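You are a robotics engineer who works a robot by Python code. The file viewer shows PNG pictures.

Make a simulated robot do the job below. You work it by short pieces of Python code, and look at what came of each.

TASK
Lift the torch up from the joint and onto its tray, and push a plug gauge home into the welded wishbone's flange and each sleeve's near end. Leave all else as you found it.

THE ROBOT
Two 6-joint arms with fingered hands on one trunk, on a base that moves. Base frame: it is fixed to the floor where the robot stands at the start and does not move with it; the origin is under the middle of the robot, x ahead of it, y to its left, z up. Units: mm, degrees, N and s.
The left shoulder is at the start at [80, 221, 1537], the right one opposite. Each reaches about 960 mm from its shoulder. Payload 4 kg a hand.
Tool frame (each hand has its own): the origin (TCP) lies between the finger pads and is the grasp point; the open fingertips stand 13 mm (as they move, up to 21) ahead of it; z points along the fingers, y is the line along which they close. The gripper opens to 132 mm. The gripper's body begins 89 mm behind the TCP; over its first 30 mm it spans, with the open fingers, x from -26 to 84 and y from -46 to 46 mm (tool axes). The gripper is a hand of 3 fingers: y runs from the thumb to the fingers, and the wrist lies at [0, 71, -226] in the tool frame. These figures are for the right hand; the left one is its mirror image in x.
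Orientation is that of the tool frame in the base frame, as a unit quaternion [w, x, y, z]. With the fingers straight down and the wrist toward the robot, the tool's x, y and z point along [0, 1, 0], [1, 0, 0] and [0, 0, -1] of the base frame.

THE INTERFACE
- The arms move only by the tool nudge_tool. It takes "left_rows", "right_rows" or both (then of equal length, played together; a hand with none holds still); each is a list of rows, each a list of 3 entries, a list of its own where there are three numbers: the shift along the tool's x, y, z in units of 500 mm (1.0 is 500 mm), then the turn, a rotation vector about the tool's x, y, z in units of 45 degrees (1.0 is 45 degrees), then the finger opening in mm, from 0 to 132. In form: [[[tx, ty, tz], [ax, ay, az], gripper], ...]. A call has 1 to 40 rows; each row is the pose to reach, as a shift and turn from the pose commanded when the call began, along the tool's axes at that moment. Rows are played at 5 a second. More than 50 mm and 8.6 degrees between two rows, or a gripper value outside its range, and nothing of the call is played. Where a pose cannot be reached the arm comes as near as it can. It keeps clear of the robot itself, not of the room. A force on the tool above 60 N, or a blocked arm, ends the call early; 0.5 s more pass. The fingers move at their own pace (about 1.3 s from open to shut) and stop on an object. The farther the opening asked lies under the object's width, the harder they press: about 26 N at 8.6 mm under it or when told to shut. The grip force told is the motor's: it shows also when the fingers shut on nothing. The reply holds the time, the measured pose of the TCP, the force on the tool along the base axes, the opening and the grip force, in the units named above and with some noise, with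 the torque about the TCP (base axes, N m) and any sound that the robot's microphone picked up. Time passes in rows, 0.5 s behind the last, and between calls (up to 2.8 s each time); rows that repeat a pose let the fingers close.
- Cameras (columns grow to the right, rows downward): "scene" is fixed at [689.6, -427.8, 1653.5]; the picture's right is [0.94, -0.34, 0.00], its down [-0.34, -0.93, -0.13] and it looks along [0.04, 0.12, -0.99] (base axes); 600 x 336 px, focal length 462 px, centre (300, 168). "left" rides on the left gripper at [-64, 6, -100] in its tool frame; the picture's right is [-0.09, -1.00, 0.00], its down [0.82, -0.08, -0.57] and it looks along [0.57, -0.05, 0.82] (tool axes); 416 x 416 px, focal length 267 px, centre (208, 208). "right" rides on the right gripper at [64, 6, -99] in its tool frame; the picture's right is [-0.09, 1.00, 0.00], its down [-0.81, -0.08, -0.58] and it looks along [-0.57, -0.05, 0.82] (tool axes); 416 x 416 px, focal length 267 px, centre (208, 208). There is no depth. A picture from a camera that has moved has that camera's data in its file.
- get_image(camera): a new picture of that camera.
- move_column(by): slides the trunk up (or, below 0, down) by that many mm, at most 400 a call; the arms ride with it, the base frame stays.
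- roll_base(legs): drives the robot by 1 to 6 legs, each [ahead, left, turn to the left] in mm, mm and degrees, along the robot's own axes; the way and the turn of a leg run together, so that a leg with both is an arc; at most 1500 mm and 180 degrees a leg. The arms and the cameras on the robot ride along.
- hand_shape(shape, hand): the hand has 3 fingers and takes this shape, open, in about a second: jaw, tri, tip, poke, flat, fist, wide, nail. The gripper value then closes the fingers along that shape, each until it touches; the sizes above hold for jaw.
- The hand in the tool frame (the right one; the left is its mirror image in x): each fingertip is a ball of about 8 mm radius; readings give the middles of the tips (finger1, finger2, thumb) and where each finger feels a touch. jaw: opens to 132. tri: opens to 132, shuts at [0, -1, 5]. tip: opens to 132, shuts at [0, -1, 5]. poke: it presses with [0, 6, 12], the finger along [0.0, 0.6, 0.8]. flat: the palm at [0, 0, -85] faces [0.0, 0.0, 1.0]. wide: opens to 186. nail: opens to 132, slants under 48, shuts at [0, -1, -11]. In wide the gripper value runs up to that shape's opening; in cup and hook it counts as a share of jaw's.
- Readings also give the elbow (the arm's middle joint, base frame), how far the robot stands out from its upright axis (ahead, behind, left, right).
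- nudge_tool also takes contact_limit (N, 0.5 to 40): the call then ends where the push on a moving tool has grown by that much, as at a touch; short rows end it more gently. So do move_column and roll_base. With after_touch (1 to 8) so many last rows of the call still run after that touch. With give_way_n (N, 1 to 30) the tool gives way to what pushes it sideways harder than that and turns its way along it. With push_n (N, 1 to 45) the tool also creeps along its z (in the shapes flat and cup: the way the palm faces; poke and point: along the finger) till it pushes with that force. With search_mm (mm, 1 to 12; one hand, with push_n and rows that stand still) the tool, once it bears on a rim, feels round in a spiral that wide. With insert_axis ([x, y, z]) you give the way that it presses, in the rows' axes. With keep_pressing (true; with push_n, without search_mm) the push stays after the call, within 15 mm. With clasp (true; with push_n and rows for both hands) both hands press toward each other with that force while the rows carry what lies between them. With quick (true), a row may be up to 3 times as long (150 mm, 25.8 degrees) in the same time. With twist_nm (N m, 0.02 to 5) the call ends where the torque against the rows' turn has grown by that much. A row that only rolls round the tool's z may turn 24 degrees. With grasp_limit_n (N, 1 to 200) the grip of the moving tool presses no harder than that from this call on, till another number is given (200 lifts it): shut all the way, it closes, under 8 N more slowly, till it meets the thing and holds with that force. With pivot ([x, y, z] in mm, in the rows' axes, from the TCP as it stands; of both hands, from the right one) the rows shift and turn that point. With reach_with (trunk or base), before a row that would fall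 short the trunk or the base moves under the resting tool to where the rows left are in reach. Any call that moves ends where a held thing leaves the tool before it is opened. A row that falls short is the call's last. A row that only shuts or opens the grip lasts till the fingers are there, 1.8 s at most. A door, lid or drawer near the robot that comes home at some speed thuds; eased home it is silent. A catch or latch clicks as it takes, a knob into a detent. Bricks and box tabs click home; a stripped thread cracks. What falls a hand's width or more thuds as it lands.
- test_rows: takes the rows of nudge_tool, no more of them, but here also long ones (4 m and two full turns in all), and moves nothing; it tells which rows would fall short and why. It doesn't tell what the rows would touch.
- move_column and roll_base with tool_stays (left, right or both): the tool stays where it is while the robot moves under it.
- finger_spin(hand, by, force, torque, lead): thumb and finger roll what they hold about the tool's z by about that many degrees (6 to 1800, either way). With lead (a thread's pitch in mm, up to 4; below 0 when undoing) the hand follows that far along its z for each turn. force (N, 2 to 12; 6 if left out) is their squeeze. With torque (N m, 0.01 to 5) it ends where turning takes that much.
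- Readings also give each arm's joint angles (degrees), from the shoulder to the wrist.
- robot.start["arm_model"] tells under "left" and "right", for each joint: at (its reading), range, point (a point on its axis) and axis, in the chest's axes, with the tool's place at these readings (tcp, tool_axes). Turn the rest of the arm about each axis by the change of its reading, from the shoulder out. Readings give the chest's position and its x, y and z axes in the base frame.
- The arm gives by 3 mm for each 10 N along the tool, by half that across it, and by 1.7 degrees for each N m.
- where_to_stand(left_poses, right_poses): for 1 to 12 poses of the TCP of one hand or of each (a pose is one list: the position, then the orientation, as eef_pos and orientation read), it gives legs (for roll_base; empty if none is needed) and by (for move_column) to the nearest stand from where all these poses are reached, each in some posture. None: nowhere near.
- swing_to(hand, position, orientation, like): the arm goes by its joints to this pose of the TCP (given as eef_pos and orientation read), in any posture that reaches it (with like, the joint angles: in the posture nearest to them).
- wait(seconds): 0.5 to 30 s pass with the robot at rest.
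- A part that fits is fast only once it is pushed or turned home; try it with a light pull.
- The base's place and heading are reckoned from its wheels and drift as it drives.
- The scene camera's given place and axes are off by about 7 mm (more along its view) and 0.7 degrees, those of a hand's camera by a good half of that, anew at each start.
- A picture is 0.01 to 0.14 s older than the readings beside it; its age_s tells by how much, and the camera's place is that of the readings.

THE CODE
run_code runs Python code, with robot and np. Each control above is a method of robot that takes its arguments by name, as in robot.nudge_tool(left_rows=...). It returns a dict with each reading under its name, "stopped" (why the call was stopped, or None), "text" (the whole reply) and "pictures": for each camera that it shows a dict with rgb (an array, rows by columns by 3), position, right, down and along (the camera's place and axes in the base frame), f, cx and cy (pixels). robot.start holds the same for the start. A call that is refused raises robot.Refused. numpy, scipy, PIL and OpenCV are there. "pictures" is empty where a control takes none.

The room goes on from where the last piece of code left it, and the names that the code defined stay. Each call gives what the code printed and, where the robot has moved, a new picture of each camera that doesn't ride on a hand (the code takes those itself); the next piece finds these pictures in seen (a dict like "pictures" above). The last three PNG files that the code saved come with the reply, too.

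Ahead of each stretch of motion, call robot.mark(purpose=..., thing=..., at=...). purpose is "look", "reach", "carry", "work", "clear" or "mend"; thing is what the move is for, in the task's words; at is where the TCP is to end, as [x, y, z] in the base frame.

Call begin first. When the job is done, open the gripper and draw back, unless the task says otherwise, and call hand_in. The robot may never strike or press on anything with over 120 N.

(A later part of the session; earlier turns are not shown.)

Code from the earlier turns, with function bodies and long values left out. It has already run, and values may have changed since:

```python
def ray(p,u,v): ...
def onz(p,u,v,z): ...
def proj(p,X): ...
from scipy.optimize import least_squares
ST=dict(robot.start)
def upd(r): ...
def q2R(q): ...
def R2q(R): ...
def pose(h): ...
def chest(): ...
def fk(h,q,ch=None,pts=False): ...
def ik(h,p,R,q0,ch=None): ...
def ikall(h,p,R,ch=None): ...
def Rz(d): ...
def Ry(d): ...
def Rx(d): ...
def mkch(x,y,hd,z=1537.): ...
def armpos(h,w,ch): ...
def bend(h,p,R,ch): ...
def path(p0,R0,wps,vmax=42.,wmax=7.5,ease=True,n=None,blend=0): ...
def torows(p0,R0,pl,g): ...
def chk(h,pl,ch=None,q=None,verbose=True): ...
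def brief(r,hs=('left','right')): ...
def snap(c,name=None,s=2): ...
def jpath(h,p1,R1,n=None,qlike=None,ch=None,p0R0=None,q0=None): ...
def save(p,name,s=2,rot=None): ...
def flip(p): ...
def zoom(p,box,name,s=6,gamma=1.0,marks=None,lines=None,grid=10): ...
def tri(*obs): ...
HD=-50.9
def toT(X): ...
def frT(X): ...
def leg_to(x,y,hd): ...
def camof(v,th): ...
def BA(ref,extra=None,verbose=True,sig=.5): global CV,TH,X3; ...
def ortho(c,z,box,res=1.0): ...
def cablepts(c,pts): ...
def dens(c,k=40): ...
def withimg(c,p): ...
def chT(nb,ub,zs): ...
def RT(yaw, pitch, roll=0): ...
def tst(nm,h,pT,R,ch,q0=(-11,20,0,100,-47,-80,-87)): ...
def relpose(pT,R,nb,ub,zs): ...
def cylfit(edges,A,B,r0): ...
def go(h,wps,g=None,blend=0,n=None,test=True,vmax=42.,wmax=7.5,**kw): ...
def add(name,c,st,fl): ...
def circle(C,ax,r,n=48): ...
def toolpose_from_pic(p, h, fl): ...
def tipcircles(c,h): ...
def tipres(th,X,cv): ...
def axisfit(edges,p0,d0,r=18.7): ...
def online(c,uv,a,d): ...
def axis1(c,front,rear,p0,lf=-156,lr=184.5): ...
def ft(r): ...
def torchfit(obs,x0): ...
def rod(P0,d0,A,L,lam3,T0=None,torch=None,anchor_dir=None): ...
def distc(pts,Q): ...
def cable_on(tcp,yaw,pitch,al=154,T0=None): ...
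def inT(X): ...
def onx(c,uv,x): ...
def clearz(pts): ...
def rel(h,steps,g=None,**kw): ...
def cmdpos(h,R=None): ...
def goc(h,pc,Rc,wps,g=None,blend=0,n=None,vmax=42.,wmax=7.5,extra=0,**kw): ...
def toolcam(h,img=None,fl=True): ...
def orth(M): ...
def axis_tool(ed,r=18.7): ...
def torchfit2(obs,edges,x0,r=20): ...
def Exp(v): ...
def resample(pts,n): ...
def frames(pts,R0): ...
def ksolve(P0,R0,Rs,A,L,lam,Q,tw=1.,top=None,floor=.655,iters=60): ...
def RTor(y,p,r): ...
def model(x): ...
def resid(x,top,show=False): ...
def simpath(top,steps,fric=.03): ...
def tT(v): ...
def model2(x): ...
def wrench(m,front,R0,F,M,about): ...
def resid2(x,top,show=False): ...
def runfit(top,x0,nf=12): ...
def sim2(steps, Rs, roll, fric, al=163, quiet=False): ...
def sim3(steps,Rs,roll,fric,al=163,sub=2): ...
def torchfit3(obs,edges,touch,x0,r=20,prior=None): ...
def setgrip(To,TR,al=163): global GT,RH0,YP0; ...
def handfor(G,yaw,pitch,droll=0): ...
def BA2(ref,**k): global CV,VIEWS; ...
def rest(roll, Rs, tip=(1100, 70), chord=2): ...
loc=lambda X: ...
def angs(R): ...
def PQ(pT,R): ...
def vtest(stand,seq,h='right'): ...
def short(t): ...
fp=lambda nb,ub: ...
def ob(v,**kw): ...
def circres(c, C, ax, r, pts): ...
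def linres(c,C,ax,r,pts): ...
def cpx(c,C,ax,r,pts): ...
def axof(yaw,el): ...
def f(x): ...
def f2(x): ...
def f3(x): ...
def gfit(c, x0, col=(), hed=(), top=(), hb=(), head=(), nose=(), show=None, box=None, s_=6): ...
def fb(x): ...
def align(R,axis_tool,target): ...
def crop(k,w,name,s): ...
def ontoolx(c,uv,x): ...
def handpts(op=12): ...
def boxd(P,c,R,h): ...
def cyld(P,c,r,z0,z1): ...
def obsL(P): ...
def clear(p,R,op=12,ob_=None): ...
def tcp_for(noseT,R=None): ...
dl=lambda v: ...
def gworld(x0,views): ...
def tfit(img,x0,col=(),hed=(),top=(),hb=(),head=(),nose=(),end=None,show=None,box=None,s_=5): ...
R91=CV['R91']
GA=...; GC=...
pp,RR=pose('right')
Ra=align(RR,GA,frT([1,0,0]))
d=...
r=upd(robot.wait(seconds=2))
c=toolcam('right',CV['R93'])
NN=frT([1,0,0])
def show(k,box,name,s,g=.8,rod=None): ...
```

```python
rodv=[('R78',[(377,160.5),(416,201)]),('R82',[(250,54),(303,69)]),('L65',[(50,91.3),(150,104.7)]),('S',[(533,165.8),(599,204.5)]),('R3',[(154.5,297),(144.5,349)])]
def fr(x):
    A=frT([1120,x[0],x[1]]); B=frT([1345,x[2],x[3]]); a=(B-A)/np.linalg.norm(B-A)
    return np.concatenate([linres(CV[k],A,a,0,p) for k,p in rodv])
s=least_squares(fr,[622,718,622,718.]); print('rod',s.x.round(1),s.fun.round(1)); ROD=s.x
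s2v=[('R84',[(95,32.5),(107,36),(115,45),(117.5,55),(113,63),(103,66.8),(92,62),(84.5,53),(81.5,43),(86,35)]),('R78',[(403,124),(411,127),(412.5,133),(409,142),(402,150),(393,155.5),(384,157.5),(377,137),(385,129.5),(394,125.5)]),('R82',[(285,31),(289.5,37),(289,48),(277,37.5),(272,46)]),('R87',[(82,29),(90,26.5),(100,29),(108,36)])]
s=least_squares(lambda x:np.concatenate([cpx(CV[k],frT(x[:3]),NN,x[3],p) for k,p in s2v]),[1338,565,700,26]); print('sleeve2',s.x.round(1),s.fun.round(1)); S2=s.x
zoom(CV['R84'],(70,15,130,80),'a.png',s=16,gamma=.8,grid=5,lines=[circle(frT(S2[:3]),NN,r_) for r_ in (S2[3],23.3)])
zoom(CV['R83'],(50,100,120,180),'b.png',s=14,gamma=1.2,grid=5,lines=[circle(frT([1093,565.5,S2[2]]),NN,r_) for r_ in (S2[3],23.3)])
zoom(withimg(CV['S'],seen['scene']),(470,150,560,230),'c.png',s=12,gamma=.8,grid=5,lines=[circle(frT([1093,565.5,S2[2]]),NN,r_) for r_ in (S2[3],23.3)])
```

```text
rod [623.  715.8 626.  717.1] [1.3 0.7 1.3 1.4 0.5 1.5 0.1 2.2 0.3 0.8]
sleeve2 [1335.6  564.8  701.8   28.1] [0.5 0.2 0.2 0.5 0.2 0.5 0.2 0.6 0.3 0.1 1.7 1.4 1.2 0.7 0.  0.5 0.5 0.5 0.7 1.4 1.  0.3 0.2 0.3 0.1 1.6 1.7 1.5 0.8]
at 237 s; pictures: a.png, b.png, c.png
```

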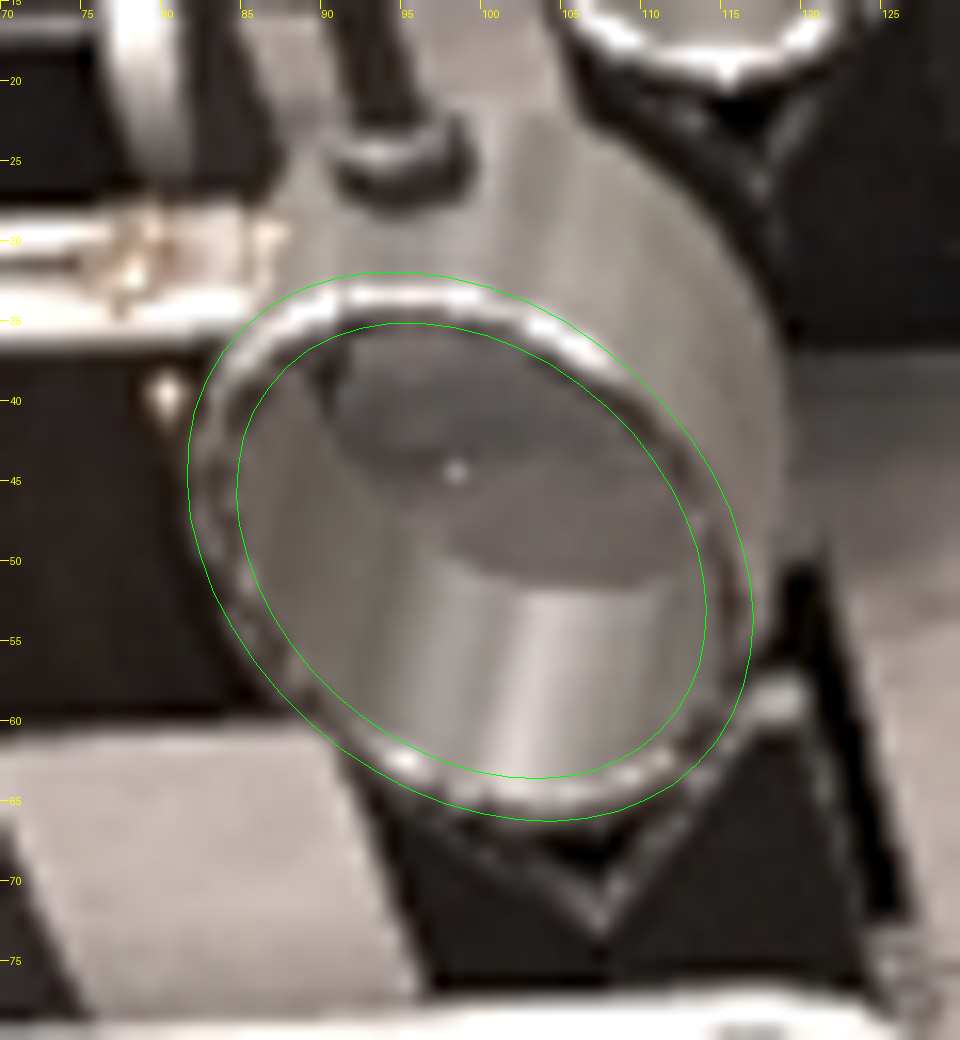

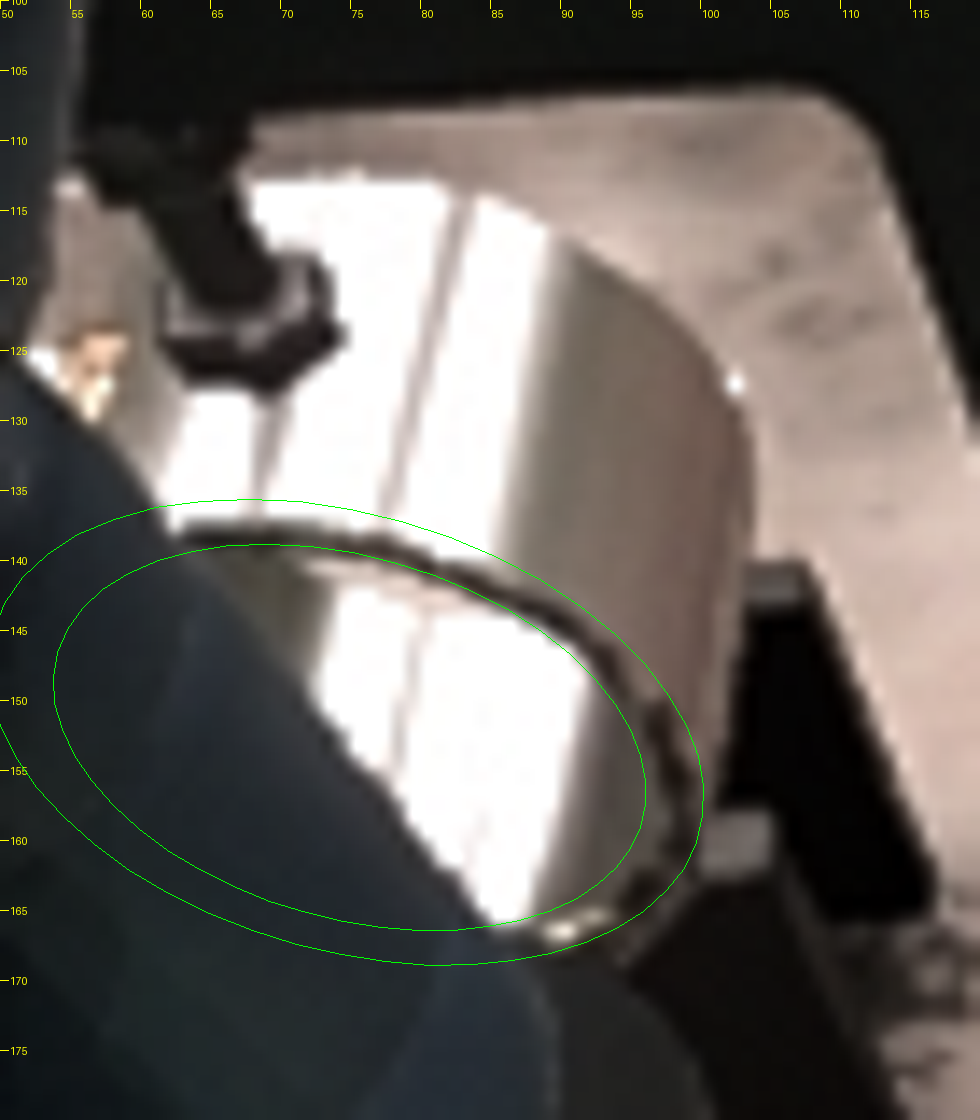

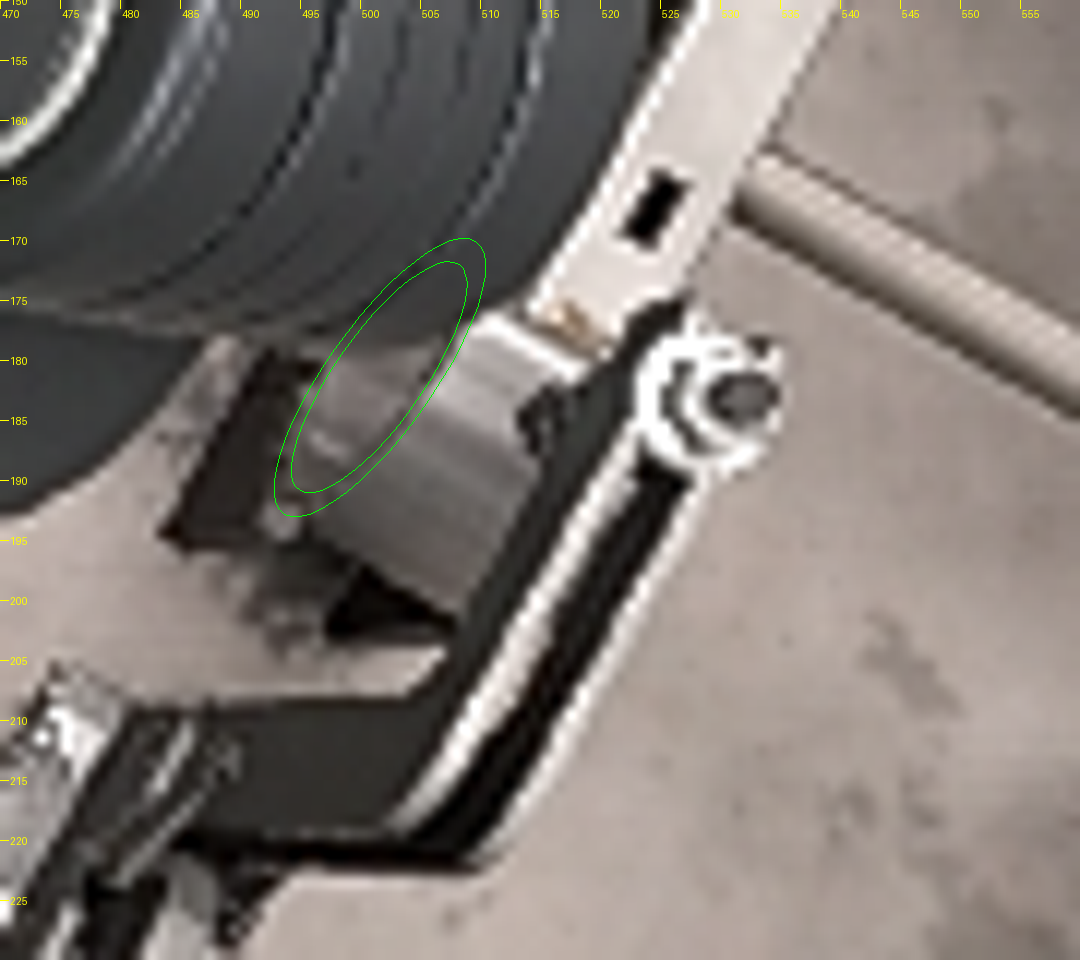

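```python
RL=align(pose('right')[1],GA,NN)   # hand attitude that holds the gauge level along n
def gpose(noseT,elev=0,roll=0,yaw=0):
    R=Rz(HD)@Rz(yaw)@Ry(-elev)@Rx(roll)@Rz(HD).T@RL
    return frT(noseT)-R@(GC+37*GA),R
wps=[gpose([992,440,838],14,2),gpose([1200,540,856],20,10),gpose([1288,562,825],12,15),gpose([1292,565,750],2,17),gpose([1292,565,702],0,17)]
for w in wps+[gpose([1368,565,702],0,17)]: tst('',"right",toT(w[0]),w[1],chest(),ST['right_joint angles'])
robot.mark(purpose='carry',thing='plug gauge',at=wps[-1][0].tolist())
pl=path(*pose('right'),wps,blend=35,vmax=22,wmax=4); P=np.array([p for p,_ in pl]); print(len(pl),np.linalg.norm(np.diff(P,axis=0),axis=1).round().tolist())
print('max z accel',np.abs(np.diff(np.r_[[pose('right')[0][2]]*2,P[:,2],P[-1,2]],2)).max()/.04,'mm/s2')
print(robot.test_rows(right_rows=torows(*pose('right'),pl,0))['text'][:200] if len(pl)<=40 else 'too long')
```

```text
[  55.   -2.    0.  128.  -13.  -89. -146.] err 0 elbow [732. 750. 877.]
           [  28.   13.    0.  113.  -18.  -96. -121.] err 0 elbow [821. 716. 896.]
           [  22.   26.    0.   90.  -19.  -97. -116.] err 0 elbow [902. 697. 934.]
           [  21.   31.    0.   71.  -21.  -94. -115.] err 0 elbow [927. 692. 952.]
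           [  21.   32.    0.   62.  -22.  -88. -112.] err 0 elbow [933. 691. 956.]
           [  18.   54.    0.   21.  -24.  -71. -103.] err 0 elbow [1026.  670. 1065.]
27 [8.0, 11.0, 11.0, 15.0, 18.0, 19.0, 20.0, 20.0, 20.0, 20.0, 17.0, 16.0, 14.0, 16.0, 17.0, 20.0, 20.0, 20.0, 19.0, 19.0, 18.0, 18.0, 20.0, 22.0, 15.0, 7.0]
max z accel 217.49032153716144 mm/s2
every row is in reach
right fingertips at the last pose, as now bent (base frame): [[1225.0, -590.0, 704.0], [1253.0, -599.0, 708.0], [1211.0, -617.0, 697.0]]
at 237 s; pictures: scene
```

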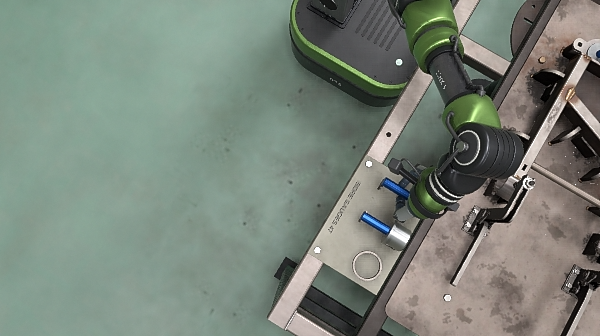

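```python
wps=[gpose([992,440,838],14,2),gpose([1200,540,856],20,10),gpose([1288,562,825],11,15),gpose([1292,565,738],0,17)]
robot.mark(purpose='carry',thing='plug gauge',at=gpose([1292,565,702],0,17)[0].tolist())
r=go('right',wps,g=0,blend=35,vmax=22,wmax=4)
if r:
    ft(r); add('R94','right',6,True); c=toolcam('right',CV['R94'])
    zoom(c,(80,90,320,350),'b.png',s=5,gamma=.8,grid=5,lines=[circle(GC+GA*d,GA,r_) for d,r_ in [(0,25.8),(37,22.7),(-56.7,7.4)]])
    zoom(CV['R94'],(0,0,416,416),'a.png',s=2.6,gamma=.8,grid=20,lines=[circle(frT(S2[:3]),NN,r_) for r_ in (27.5,23.3)]+[[frT([x,625,716.5]) for x in (1200,1230,1280,1345)]])
```

```text
t 243.3 stopped: None
right [1224.9, -607.8, 741.6] [0.044, 0.423, 0.894, 0.145] F [-0.4, 0.1, -6.0] T [0.12, 0.02, 0.0] w 23.1 26.3 q [20.9, 31.2, 0.0, 69.9, -22.0, -94.0, -114.9]
base [1172.9, 132.5, -50.7] chest [1172.4, 127.4, 1252.7]
  > right_touch: [[12.1, 3.7, 3.2], [-11.3, 20.0, 2.2], [0.2, -15.3, 3.3]]
  > right joints allow a turn about the tool's z of: [50.0, -60.0]
TCP in table frame [1244.2  567.3  741.6] tips [[12.3, 9.0, 5.2], [-11.9, 24.5, 4.2], [-0.1, -19.5, 3.3]]
T-frame F [-0.33  -0.247 -6.   ] T [0.06  0.106 0.   ] | tool F [ 0.069 -2.014  5.667] T [-0.061  0.101  0.029]
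pic 94 right [1167.7 -575.4  840.5] [ 0.49  -0.293 -0.821]
at 243 s; pictures: scene, b.png, a.png
```

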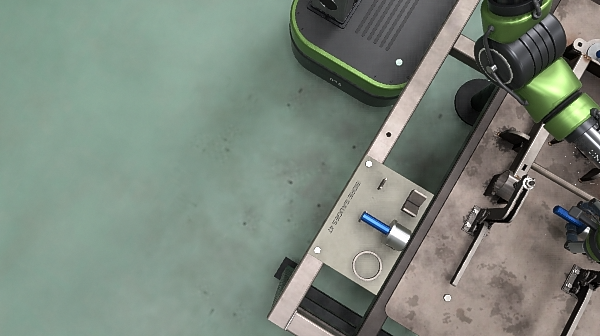

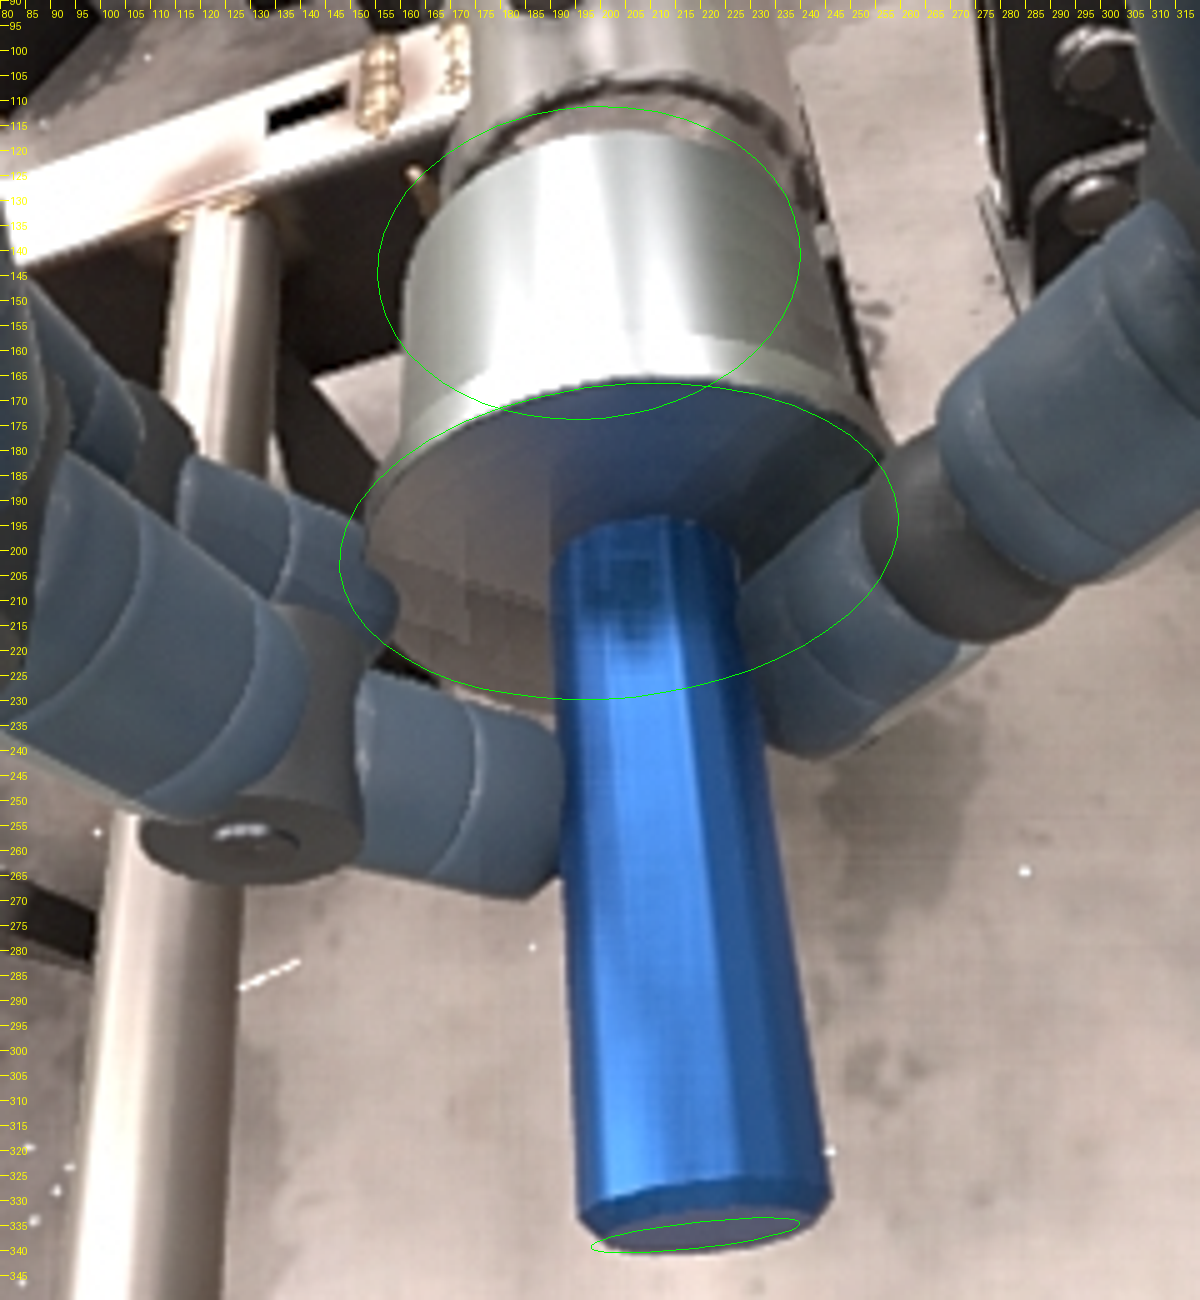

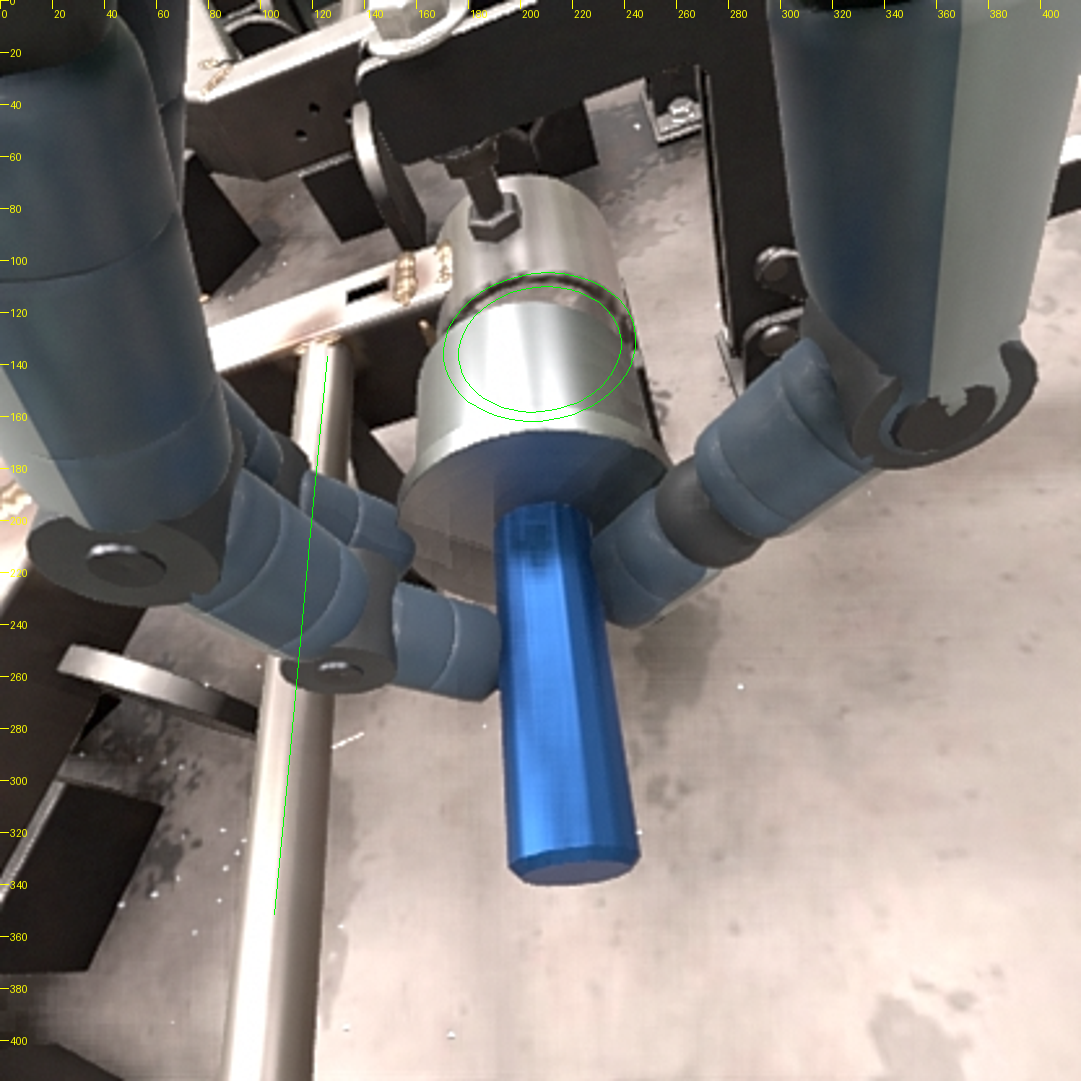

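```python
print(GC,GA,angs(RL))
```

```text
[-10.56   -4.114   1.166] [-0.999  0.001 -0.044] [-0.1 -2.5  0.3]
at 243 s; pictures: none, as the robot has not moved
```

```python
c=add('R95','right',6,True)
P94=dict(col=[(153,195),(160,183),(175,173),(192,167.5),(212,165),(235,168),(250,175),(258,182),(170,226),(185,232)],
 hed=[(190,207),(193,280),(195.5,330),(227.5,203),(236,265),(246.3,326)],hb=[(193,198.5),(210,192.7),(224,197)],
 head=[(160.5,152),(160,172),(245,147),(249,163)],nose=[(166,135),(182,121.5),(203,115.7),(224,120),(238,131)],end=(221,335))
C,a=tfit(c,[*GC,*GA],**P94,show='a.png',box=(130,90,290,360),s_=4)
zoom(c,(0,0,416,416),'b.png',s=2,gamma=.8,grid=20,lines=[circle(frT(S2),NN,27.5),circle(frT(S2),NN,23.3)])
print(S2)
```

```text
pic 95 right [1167.7 -575.4  840.5] [ 0.49  -0.293 -0.821]
tool: collar [-10.7  -5.8   2.4] axis [-0.999 -0.017  0.029] | yaw 0.2 elev -4.4 rms 0.38
Traceback (most recent call last):
  File "code182", line 6, in <module>
    zoom(c,(0,0,416,416),'b.png',s=2,gamma=.8,grid=20,lines=[circle(frT(S2),NN,27.5),circle(frT(S2),NN,23.3)])
                                                                    ~~~^^^^
  File "code11", line 9, in frT
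    def frT(X): return Rz(HD)@np.array(X,float)
                       ~~~~~~^~~~~~~~~~~~~~~~~~
ValueError: matmul: Input operand 1 has a mismatch in its core dimension 0, with gufunc signature (n?,k),(k,m?)->(n?,m?) (size 4 is different from 3)
at 243 s; pictures: a.png
```

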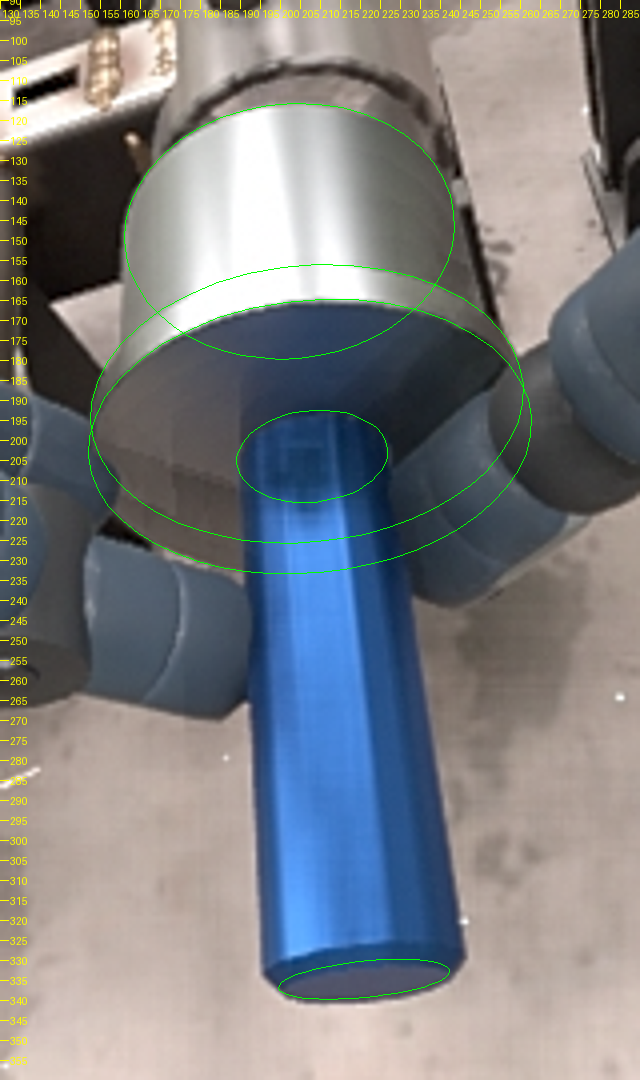

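```python
print(S2)
S2c=np.array(S2[:3])
zoom(c,(0,0,416,416),'b.png',s=2.2,gamma=.8,grid=20,lines=[circle(frT(S2c),NN,27.5),circle(frT(S2c),NN,23.3)])
zoom(c,(140,50,290,180),'a.png',s=7,gamma=.8,grid=5,lines=[circle(frT(S2c),NN,27.5),circle(frT(S2c)+40*NN,NN,27.5)])
print(toT(pose('right')[0]),angs(pose('right')[1]))
```

```text
[1335.638  564.779  701.807   28.076]
[1244.196  567.254  741.6  ] [-0.1 -2.6 17.2]
at 243 s; pictures: b.png, a.png
```

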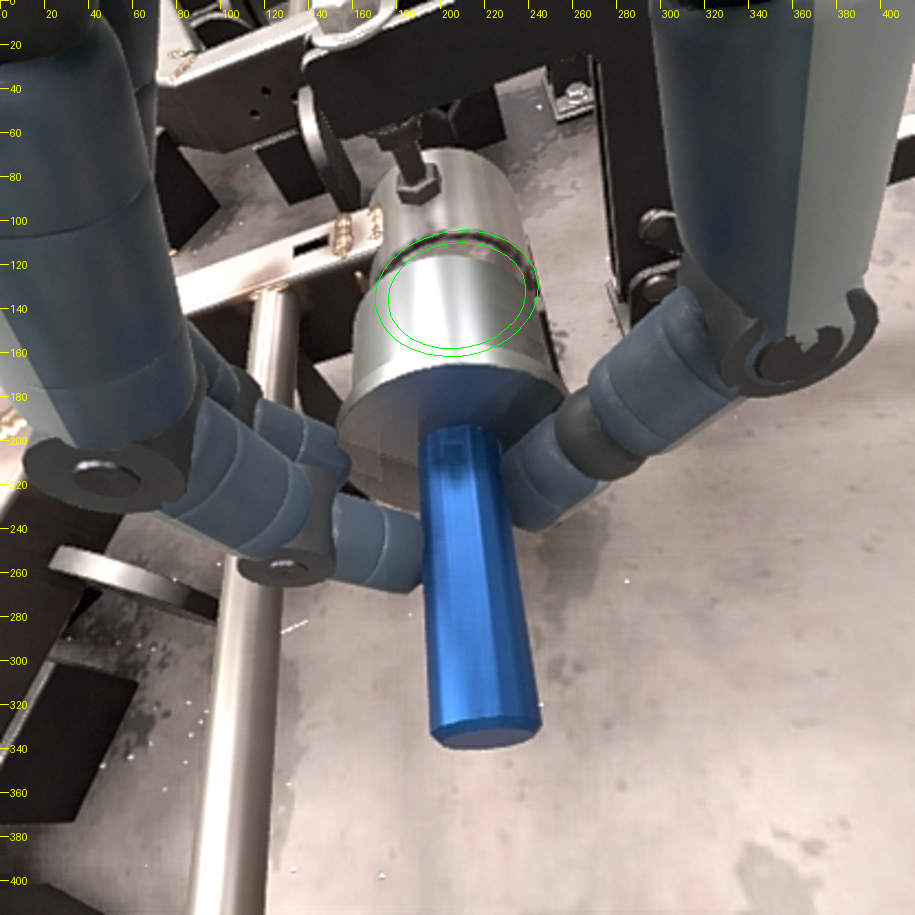

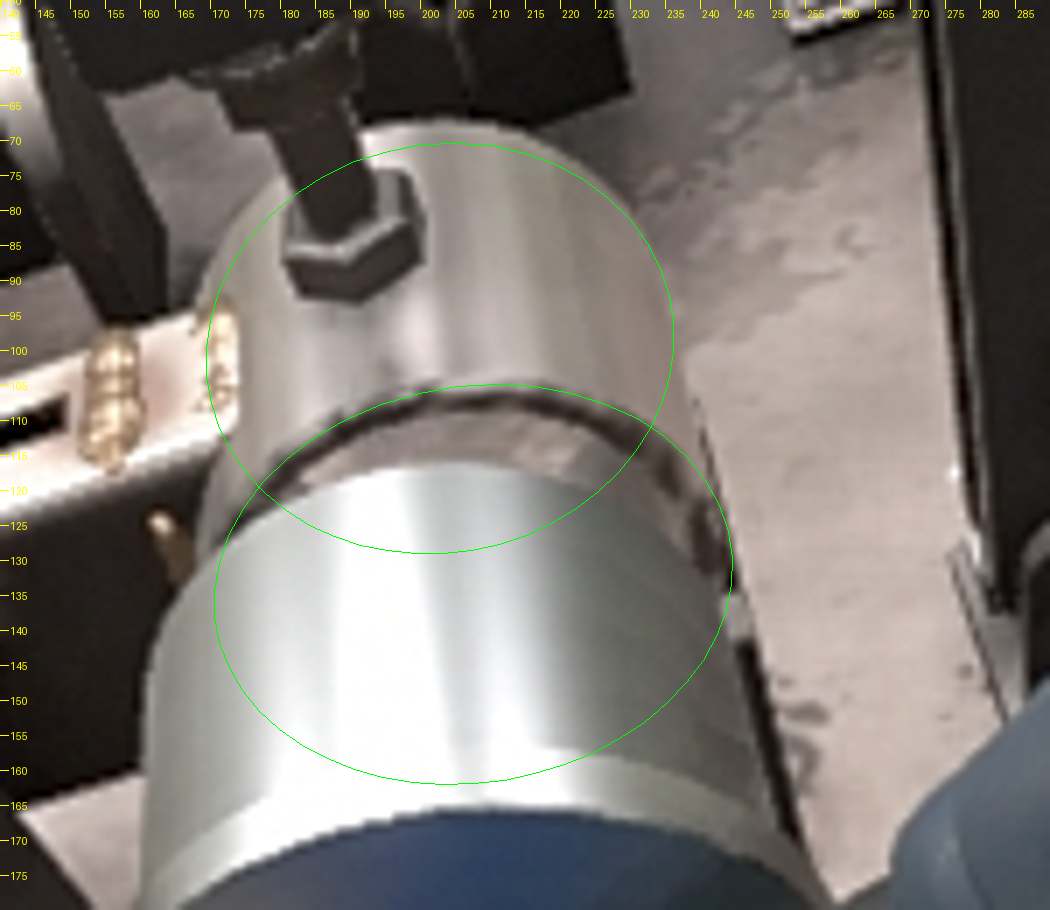

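```python
GC,GA=C.copy(),a.copy()
RL=align(RT(0,-2.5),GA,NN); print(angs(RL))
for n_ in (1292,1325,1335.6+32):
    p,R=gpose([n_,564.8,701.5],0,17); print(n_,toT(p).round(1),angs(R))
print(ST['right_fingertips'])
```

```text
[ 1.   1.7 -0. ]
1292 [1244.1  569.5  705.2] [ 1.  2. 17.]
1325 [1277.1  569.5  705.2] [ 1.  2. 17.]
1367.6 [1319.7  569.5  705.2] [ 1.  2. 17.]
[[12.3, 9.0, 5.2], [-11.9, 24.5, 4.2], [-0.1, -19.5, 3.3]]
at 243 s; pictures: none, as the robot has not moved
```

```python
robot.mark(purpose='carry',thing='plug gauge for the far sleeve',at=frT([1244,567.3,706]).tolist())
r=upd(robot.move_column(by=-35,contact_limit=6)); brief(r,('right',)); print(toT(pose('right')[0]).round(1),angs(pose('right')[1]))
c=add('R96','right',6,True)
zoom(c,(130,40,290,360),'a.png',s=4,gamma=.8,grid=10,lines=[circle(frT(S2c),NN,27.5),circle(frT(S2c),NN,23.3)]+[circle(pose('right')[0]+pose('right')[1]@(GC+d*GA),pose('right')[1]@GA,r_) for d,r_ in [(0,25.8),(37,22.7),(-56.7,7.4)]])
zoom(c,(140,40,290,180),'b.png',s=7,gamma=.8,grid=5)
```

```text
t 246.1 stopped: None
right [1224.4, -606.3, 707.4] [0.044, 0.423, 0.894, 0.145] F [0.3, 0.1, -6.1] T [0.07, 0.03, -0.06] w 23.0 26.1 q [20.9, 31.1, 0.0, 70.0, -22.0, -94.0, -114.9]
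base [1172.9, 132.5, -50.7] chest [1174.5, 128.3, 1218.8]
  > right_touch: [[12.3, 4.0, 3.9], [-11.1, 20.0, 3.1], [1.0, -14.7, 2.6]]
[1242.7  567.8  707.4] [-0.1 -2.6 17.2]
pic 96 right [1166.7 -574.7  806.3] [ 0.492 -0.293 -0.82 ]
at 246 s; pictures: scene, a.png, b.png
```

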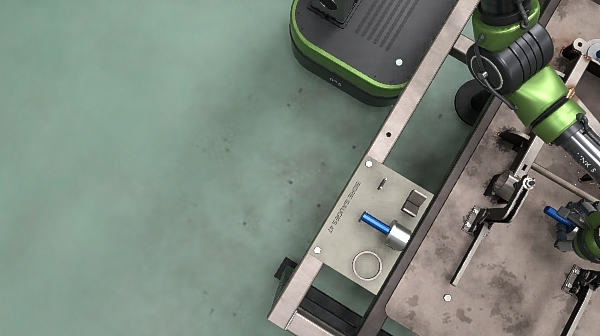

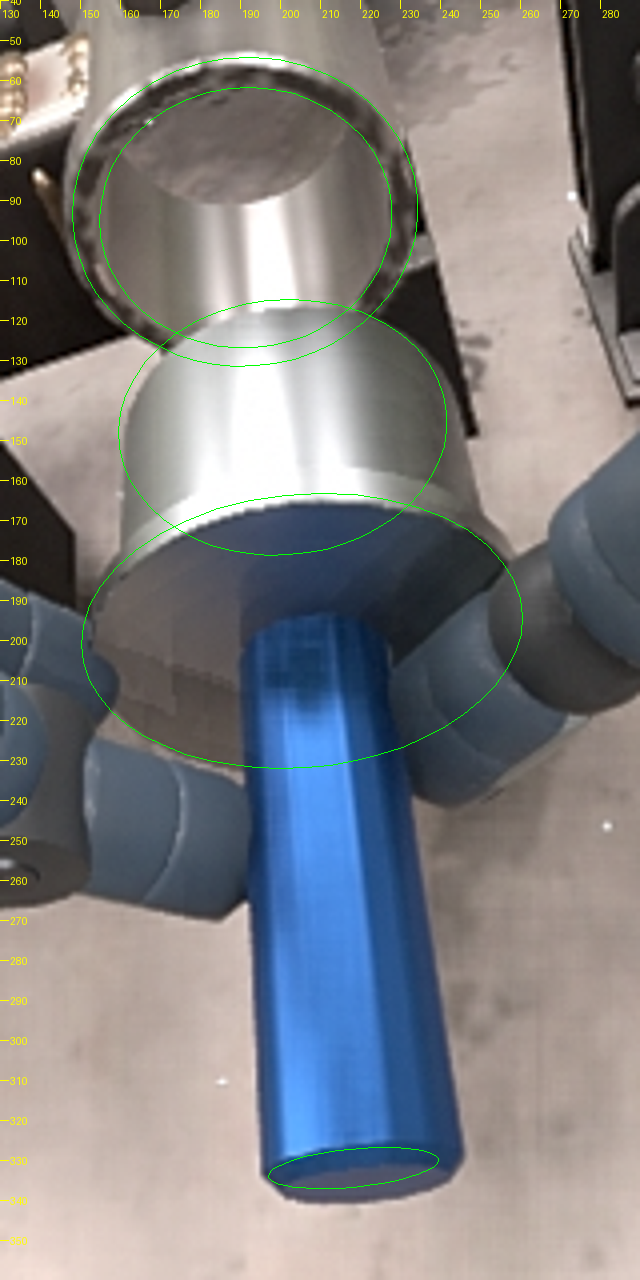

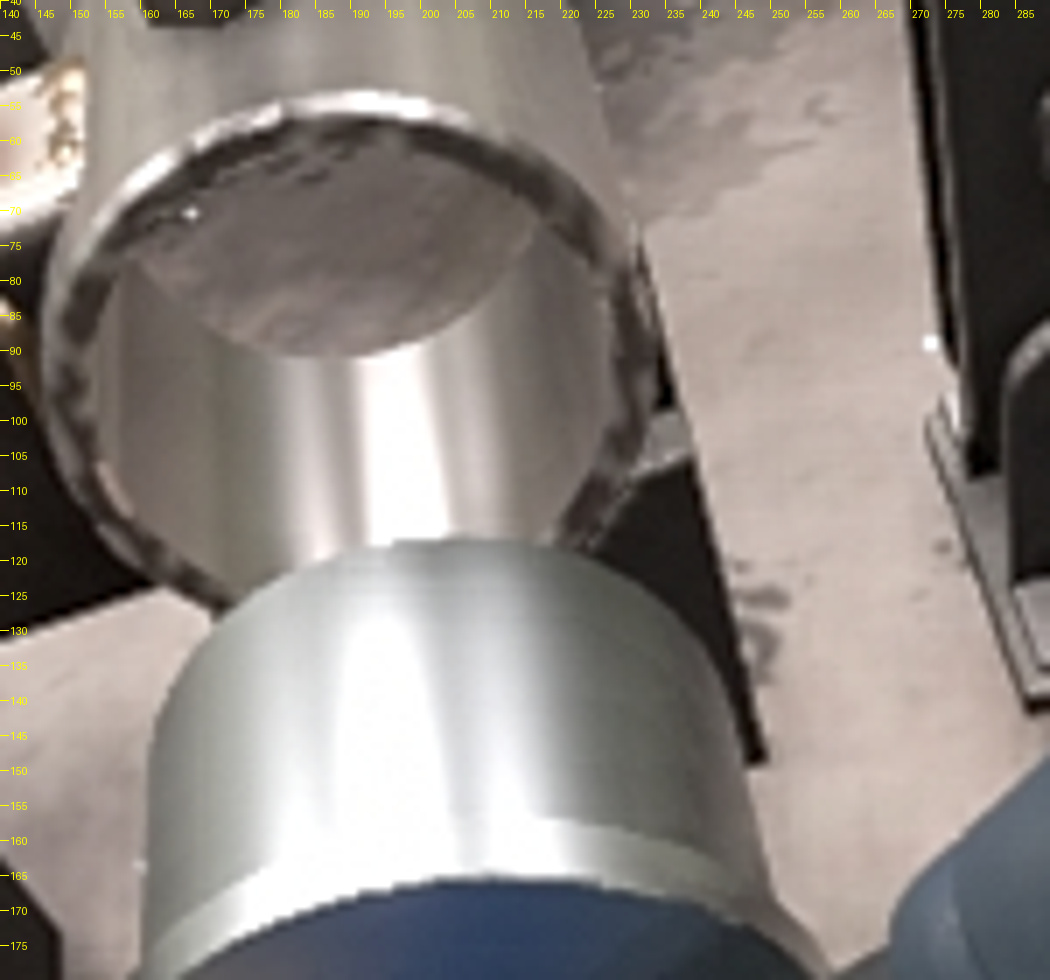

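```python
def Z7(P,o=(140,40),s=7): return [(o[0]+x/s,o[1]+y/s) for x,y in P]
bore=Z7([(90,385),(110,270),(610,380),(600,280),(590,470),(560,520),(95,460),(140,540),(200,590),(380,148),(460,170),(530,210)])
outr=Z7([(370,115),(200,160),(130,205),(62,320),(650,350),(590,215),(630,490)])
farb=Z7([(140,260),(200,320),(330,358),(450,330),(520,260)])
def sfit(img,bore,outr=(),farb=(),rb=23.2,x0=None,free_axis=False,L=None):
    ct=toolcam('right',img); p,R=pose('right'); ax0=R.T@NN
    x0=R.T@(frT(x0)-p)
    e1=np.cross(ax0,[0,1,0]); e1/=np.linalg.norm(e1); e2=np.cross(e1,ax0)
    def f(x):
        ax=ax0+(x[5]*e1+x[6]*e2 if free_axis else 0); ax=ax/np.linalg.norm(ax)
        o=[cpx(ct,x[:3],ax,rb,bore)]
        if len(outr): o.append(cpx(ct,x[:3],ax,x[3],outr))
        if len(farb): o.append(cpx(ct,x[:3]+x[4]*ax,ax,rb,farb))
        o.append(np.array([x[3]-26.5,(x[4]-40)*.1,x[5],x[6]])*.01)
        return np.concatenate(o)
    s=least_squares(f,[*x0,26.5,40,0,0],loss='soft_l1'); X=s.x
    print('rb',rb,'mouth tool',X[:3].round(1),'T',toT(p+R@X[:3]).round(1),'outer %.1f len %.1f'%(X[3],X[4]),'tilt',np.degrees(X[5:]).round(1),'rms %.2f'%np.sqrt((s.fun**2).mean()))
    return X[:3],ax0
for rb in (22.8,23.2,23.6): M,ax0=sfit(c,bore,outr,farb,rb,S2c)
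sfit(c,bore,outr,farb,23.2,S2c,True)
P96=dict(col=[(153,195),(160,183.3),(175,173.3),(192,167.7),(210,165.4),(235,168.3),(250,175.3),(258,182.3),(170,226),(185,232)],
 hed=[(190,207),(193,280),(195.5,330),(227.5,203),(236,265),(246,326)],hb=[(193,198.8),(210,193),(224,197.3)],
 head=[(160.5,152),(160,172),(245,147),(249,163)],nose=Z7([(210,635),(280,580),(380,545),(470,538),(580,555),(670,610),(710,680)]),end=(221,335))
C,a=tfit(c,[*GC,*GA],**P96,show='a.png',box=(130,90,290,360),s_=4)
p,R=pose('right'); print('nose T',toT(p+R@(C+37*a)).round(1))
```

```text
rb 22.8 mouth tool [-83.7  -2.4  -5.5] T [1326.6  564.8  708.2] outer 25.5 len 41.8 tilt [0. 0.] rms 0.68
rb 23.2 mouth tool [-86.3  -2.5  -3.8] T [1329.1  565.3  706.5] outer 25.9 len 42.5 tilt [0. 0.] rms 0.68
rb 23.6 mouth tool [-88.9  -2.6  -2.1] T [1331.6  565.7  704.8] outer 26.4 len 43.3 tilt [0. 0.] rms 0.68
rb 23.2 mouth tool [-86.4  -2.5  -3.7] T [1329.2  565.3  706.4] outer 25.9 len 43.2 tilt [-0.5 -0.2] rms 0.68
tool: collar [-10.8  -5.8   2.7] axis [-0.999 -0.018  0.03 ] | yaw 0.1 elev -4.4 rms 0.40
nose T [1290.2  563.3  699.8]
at 246 s; pictures: a.png
```

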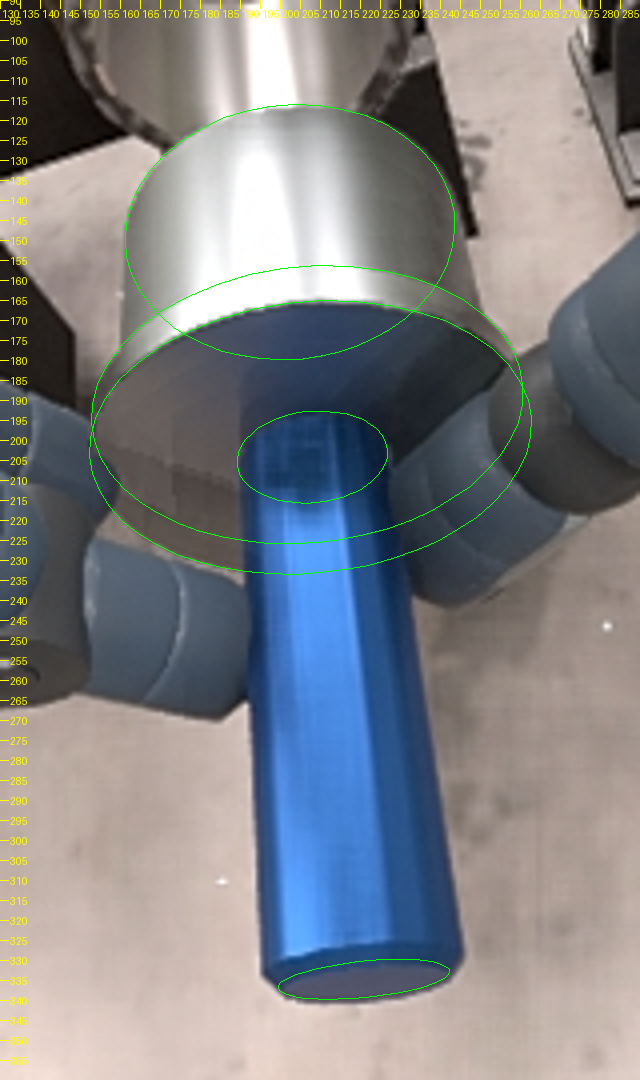

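```python
GC,GA=C.copy(),a.copy(); RL=align(RT(0,-2.5),GA,NN)
p1,R1=gpose([1325,565.2,702.5],0,17)
robot.mark(purpose='carry',thing='plug gauge for the far sleeve',at=p1.tolist())
r=go('right',[(p1,R1)],vmax=6,wmax=1.0,contact_limit=5)
c=add('R97','right',6,True)
def show_g(img,box,name,s=7,extra=()):
    ct=toolcam('right',img); p,R=pose('right')
    L=[circle(GC+d*GA,GA,r_) for d,r_ in [(0,25.8),(37,22.7),(-56.7,7.4)]]+[circle(R.T@(frT(X)-p),R.T@NN,r_) for X,r_ in extra]
    zoom(ct,box,name,s=s,gamma=.8,grid=5,lines=L)
show_g(c,(130,60,290,360),'a.png',4,[(S2c,24.3)])
zoom(c,(140,70,290,210),'b.png',s=7,gamma=.8,grid=5)
p,R=pose('right'); print('nose T',toT(p+R@(GC+37*GA)).round(1),angs(R))
```

```text
t 248.2 stopped: None
right [1248.1, -633.1, 705.9] [0.079, 0.421, 0.895, 0.126] F [-0.5, 0.0, -5.1] T [0.11, 0.03, -0.02] w 22.6 25.9 q [20.0, 33.9, 0.0, 65.2, -20.9, -88.8, -111.2]
base [1172.9, 132.5, -50.7] chest [1174.6, 128.2, 1218.8]
  > right_touch: [[12.2, 3.3, 4.9], [-11.1, 19.8, 3.1], [-0.1, -14.4, 3.0]]
  > right joints allow a turn about the tool's z of: [70.0, -60.0]
TCP in table frame [1278.5  569.3  705.9] tips [[12.3, 9.0, 5.2], [-11.9, 24.5, 4.2], [-0.1, -19.5, 3.3]]
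pic 97 right [1185.2 -595.5  800.6] [ 0.525 -0.346 -0.777]
nose T [1326.4  564.4  702.1] [ 0.8  2.1 17. ]
at 248 s; pictures: scene, a.png, b.png
```

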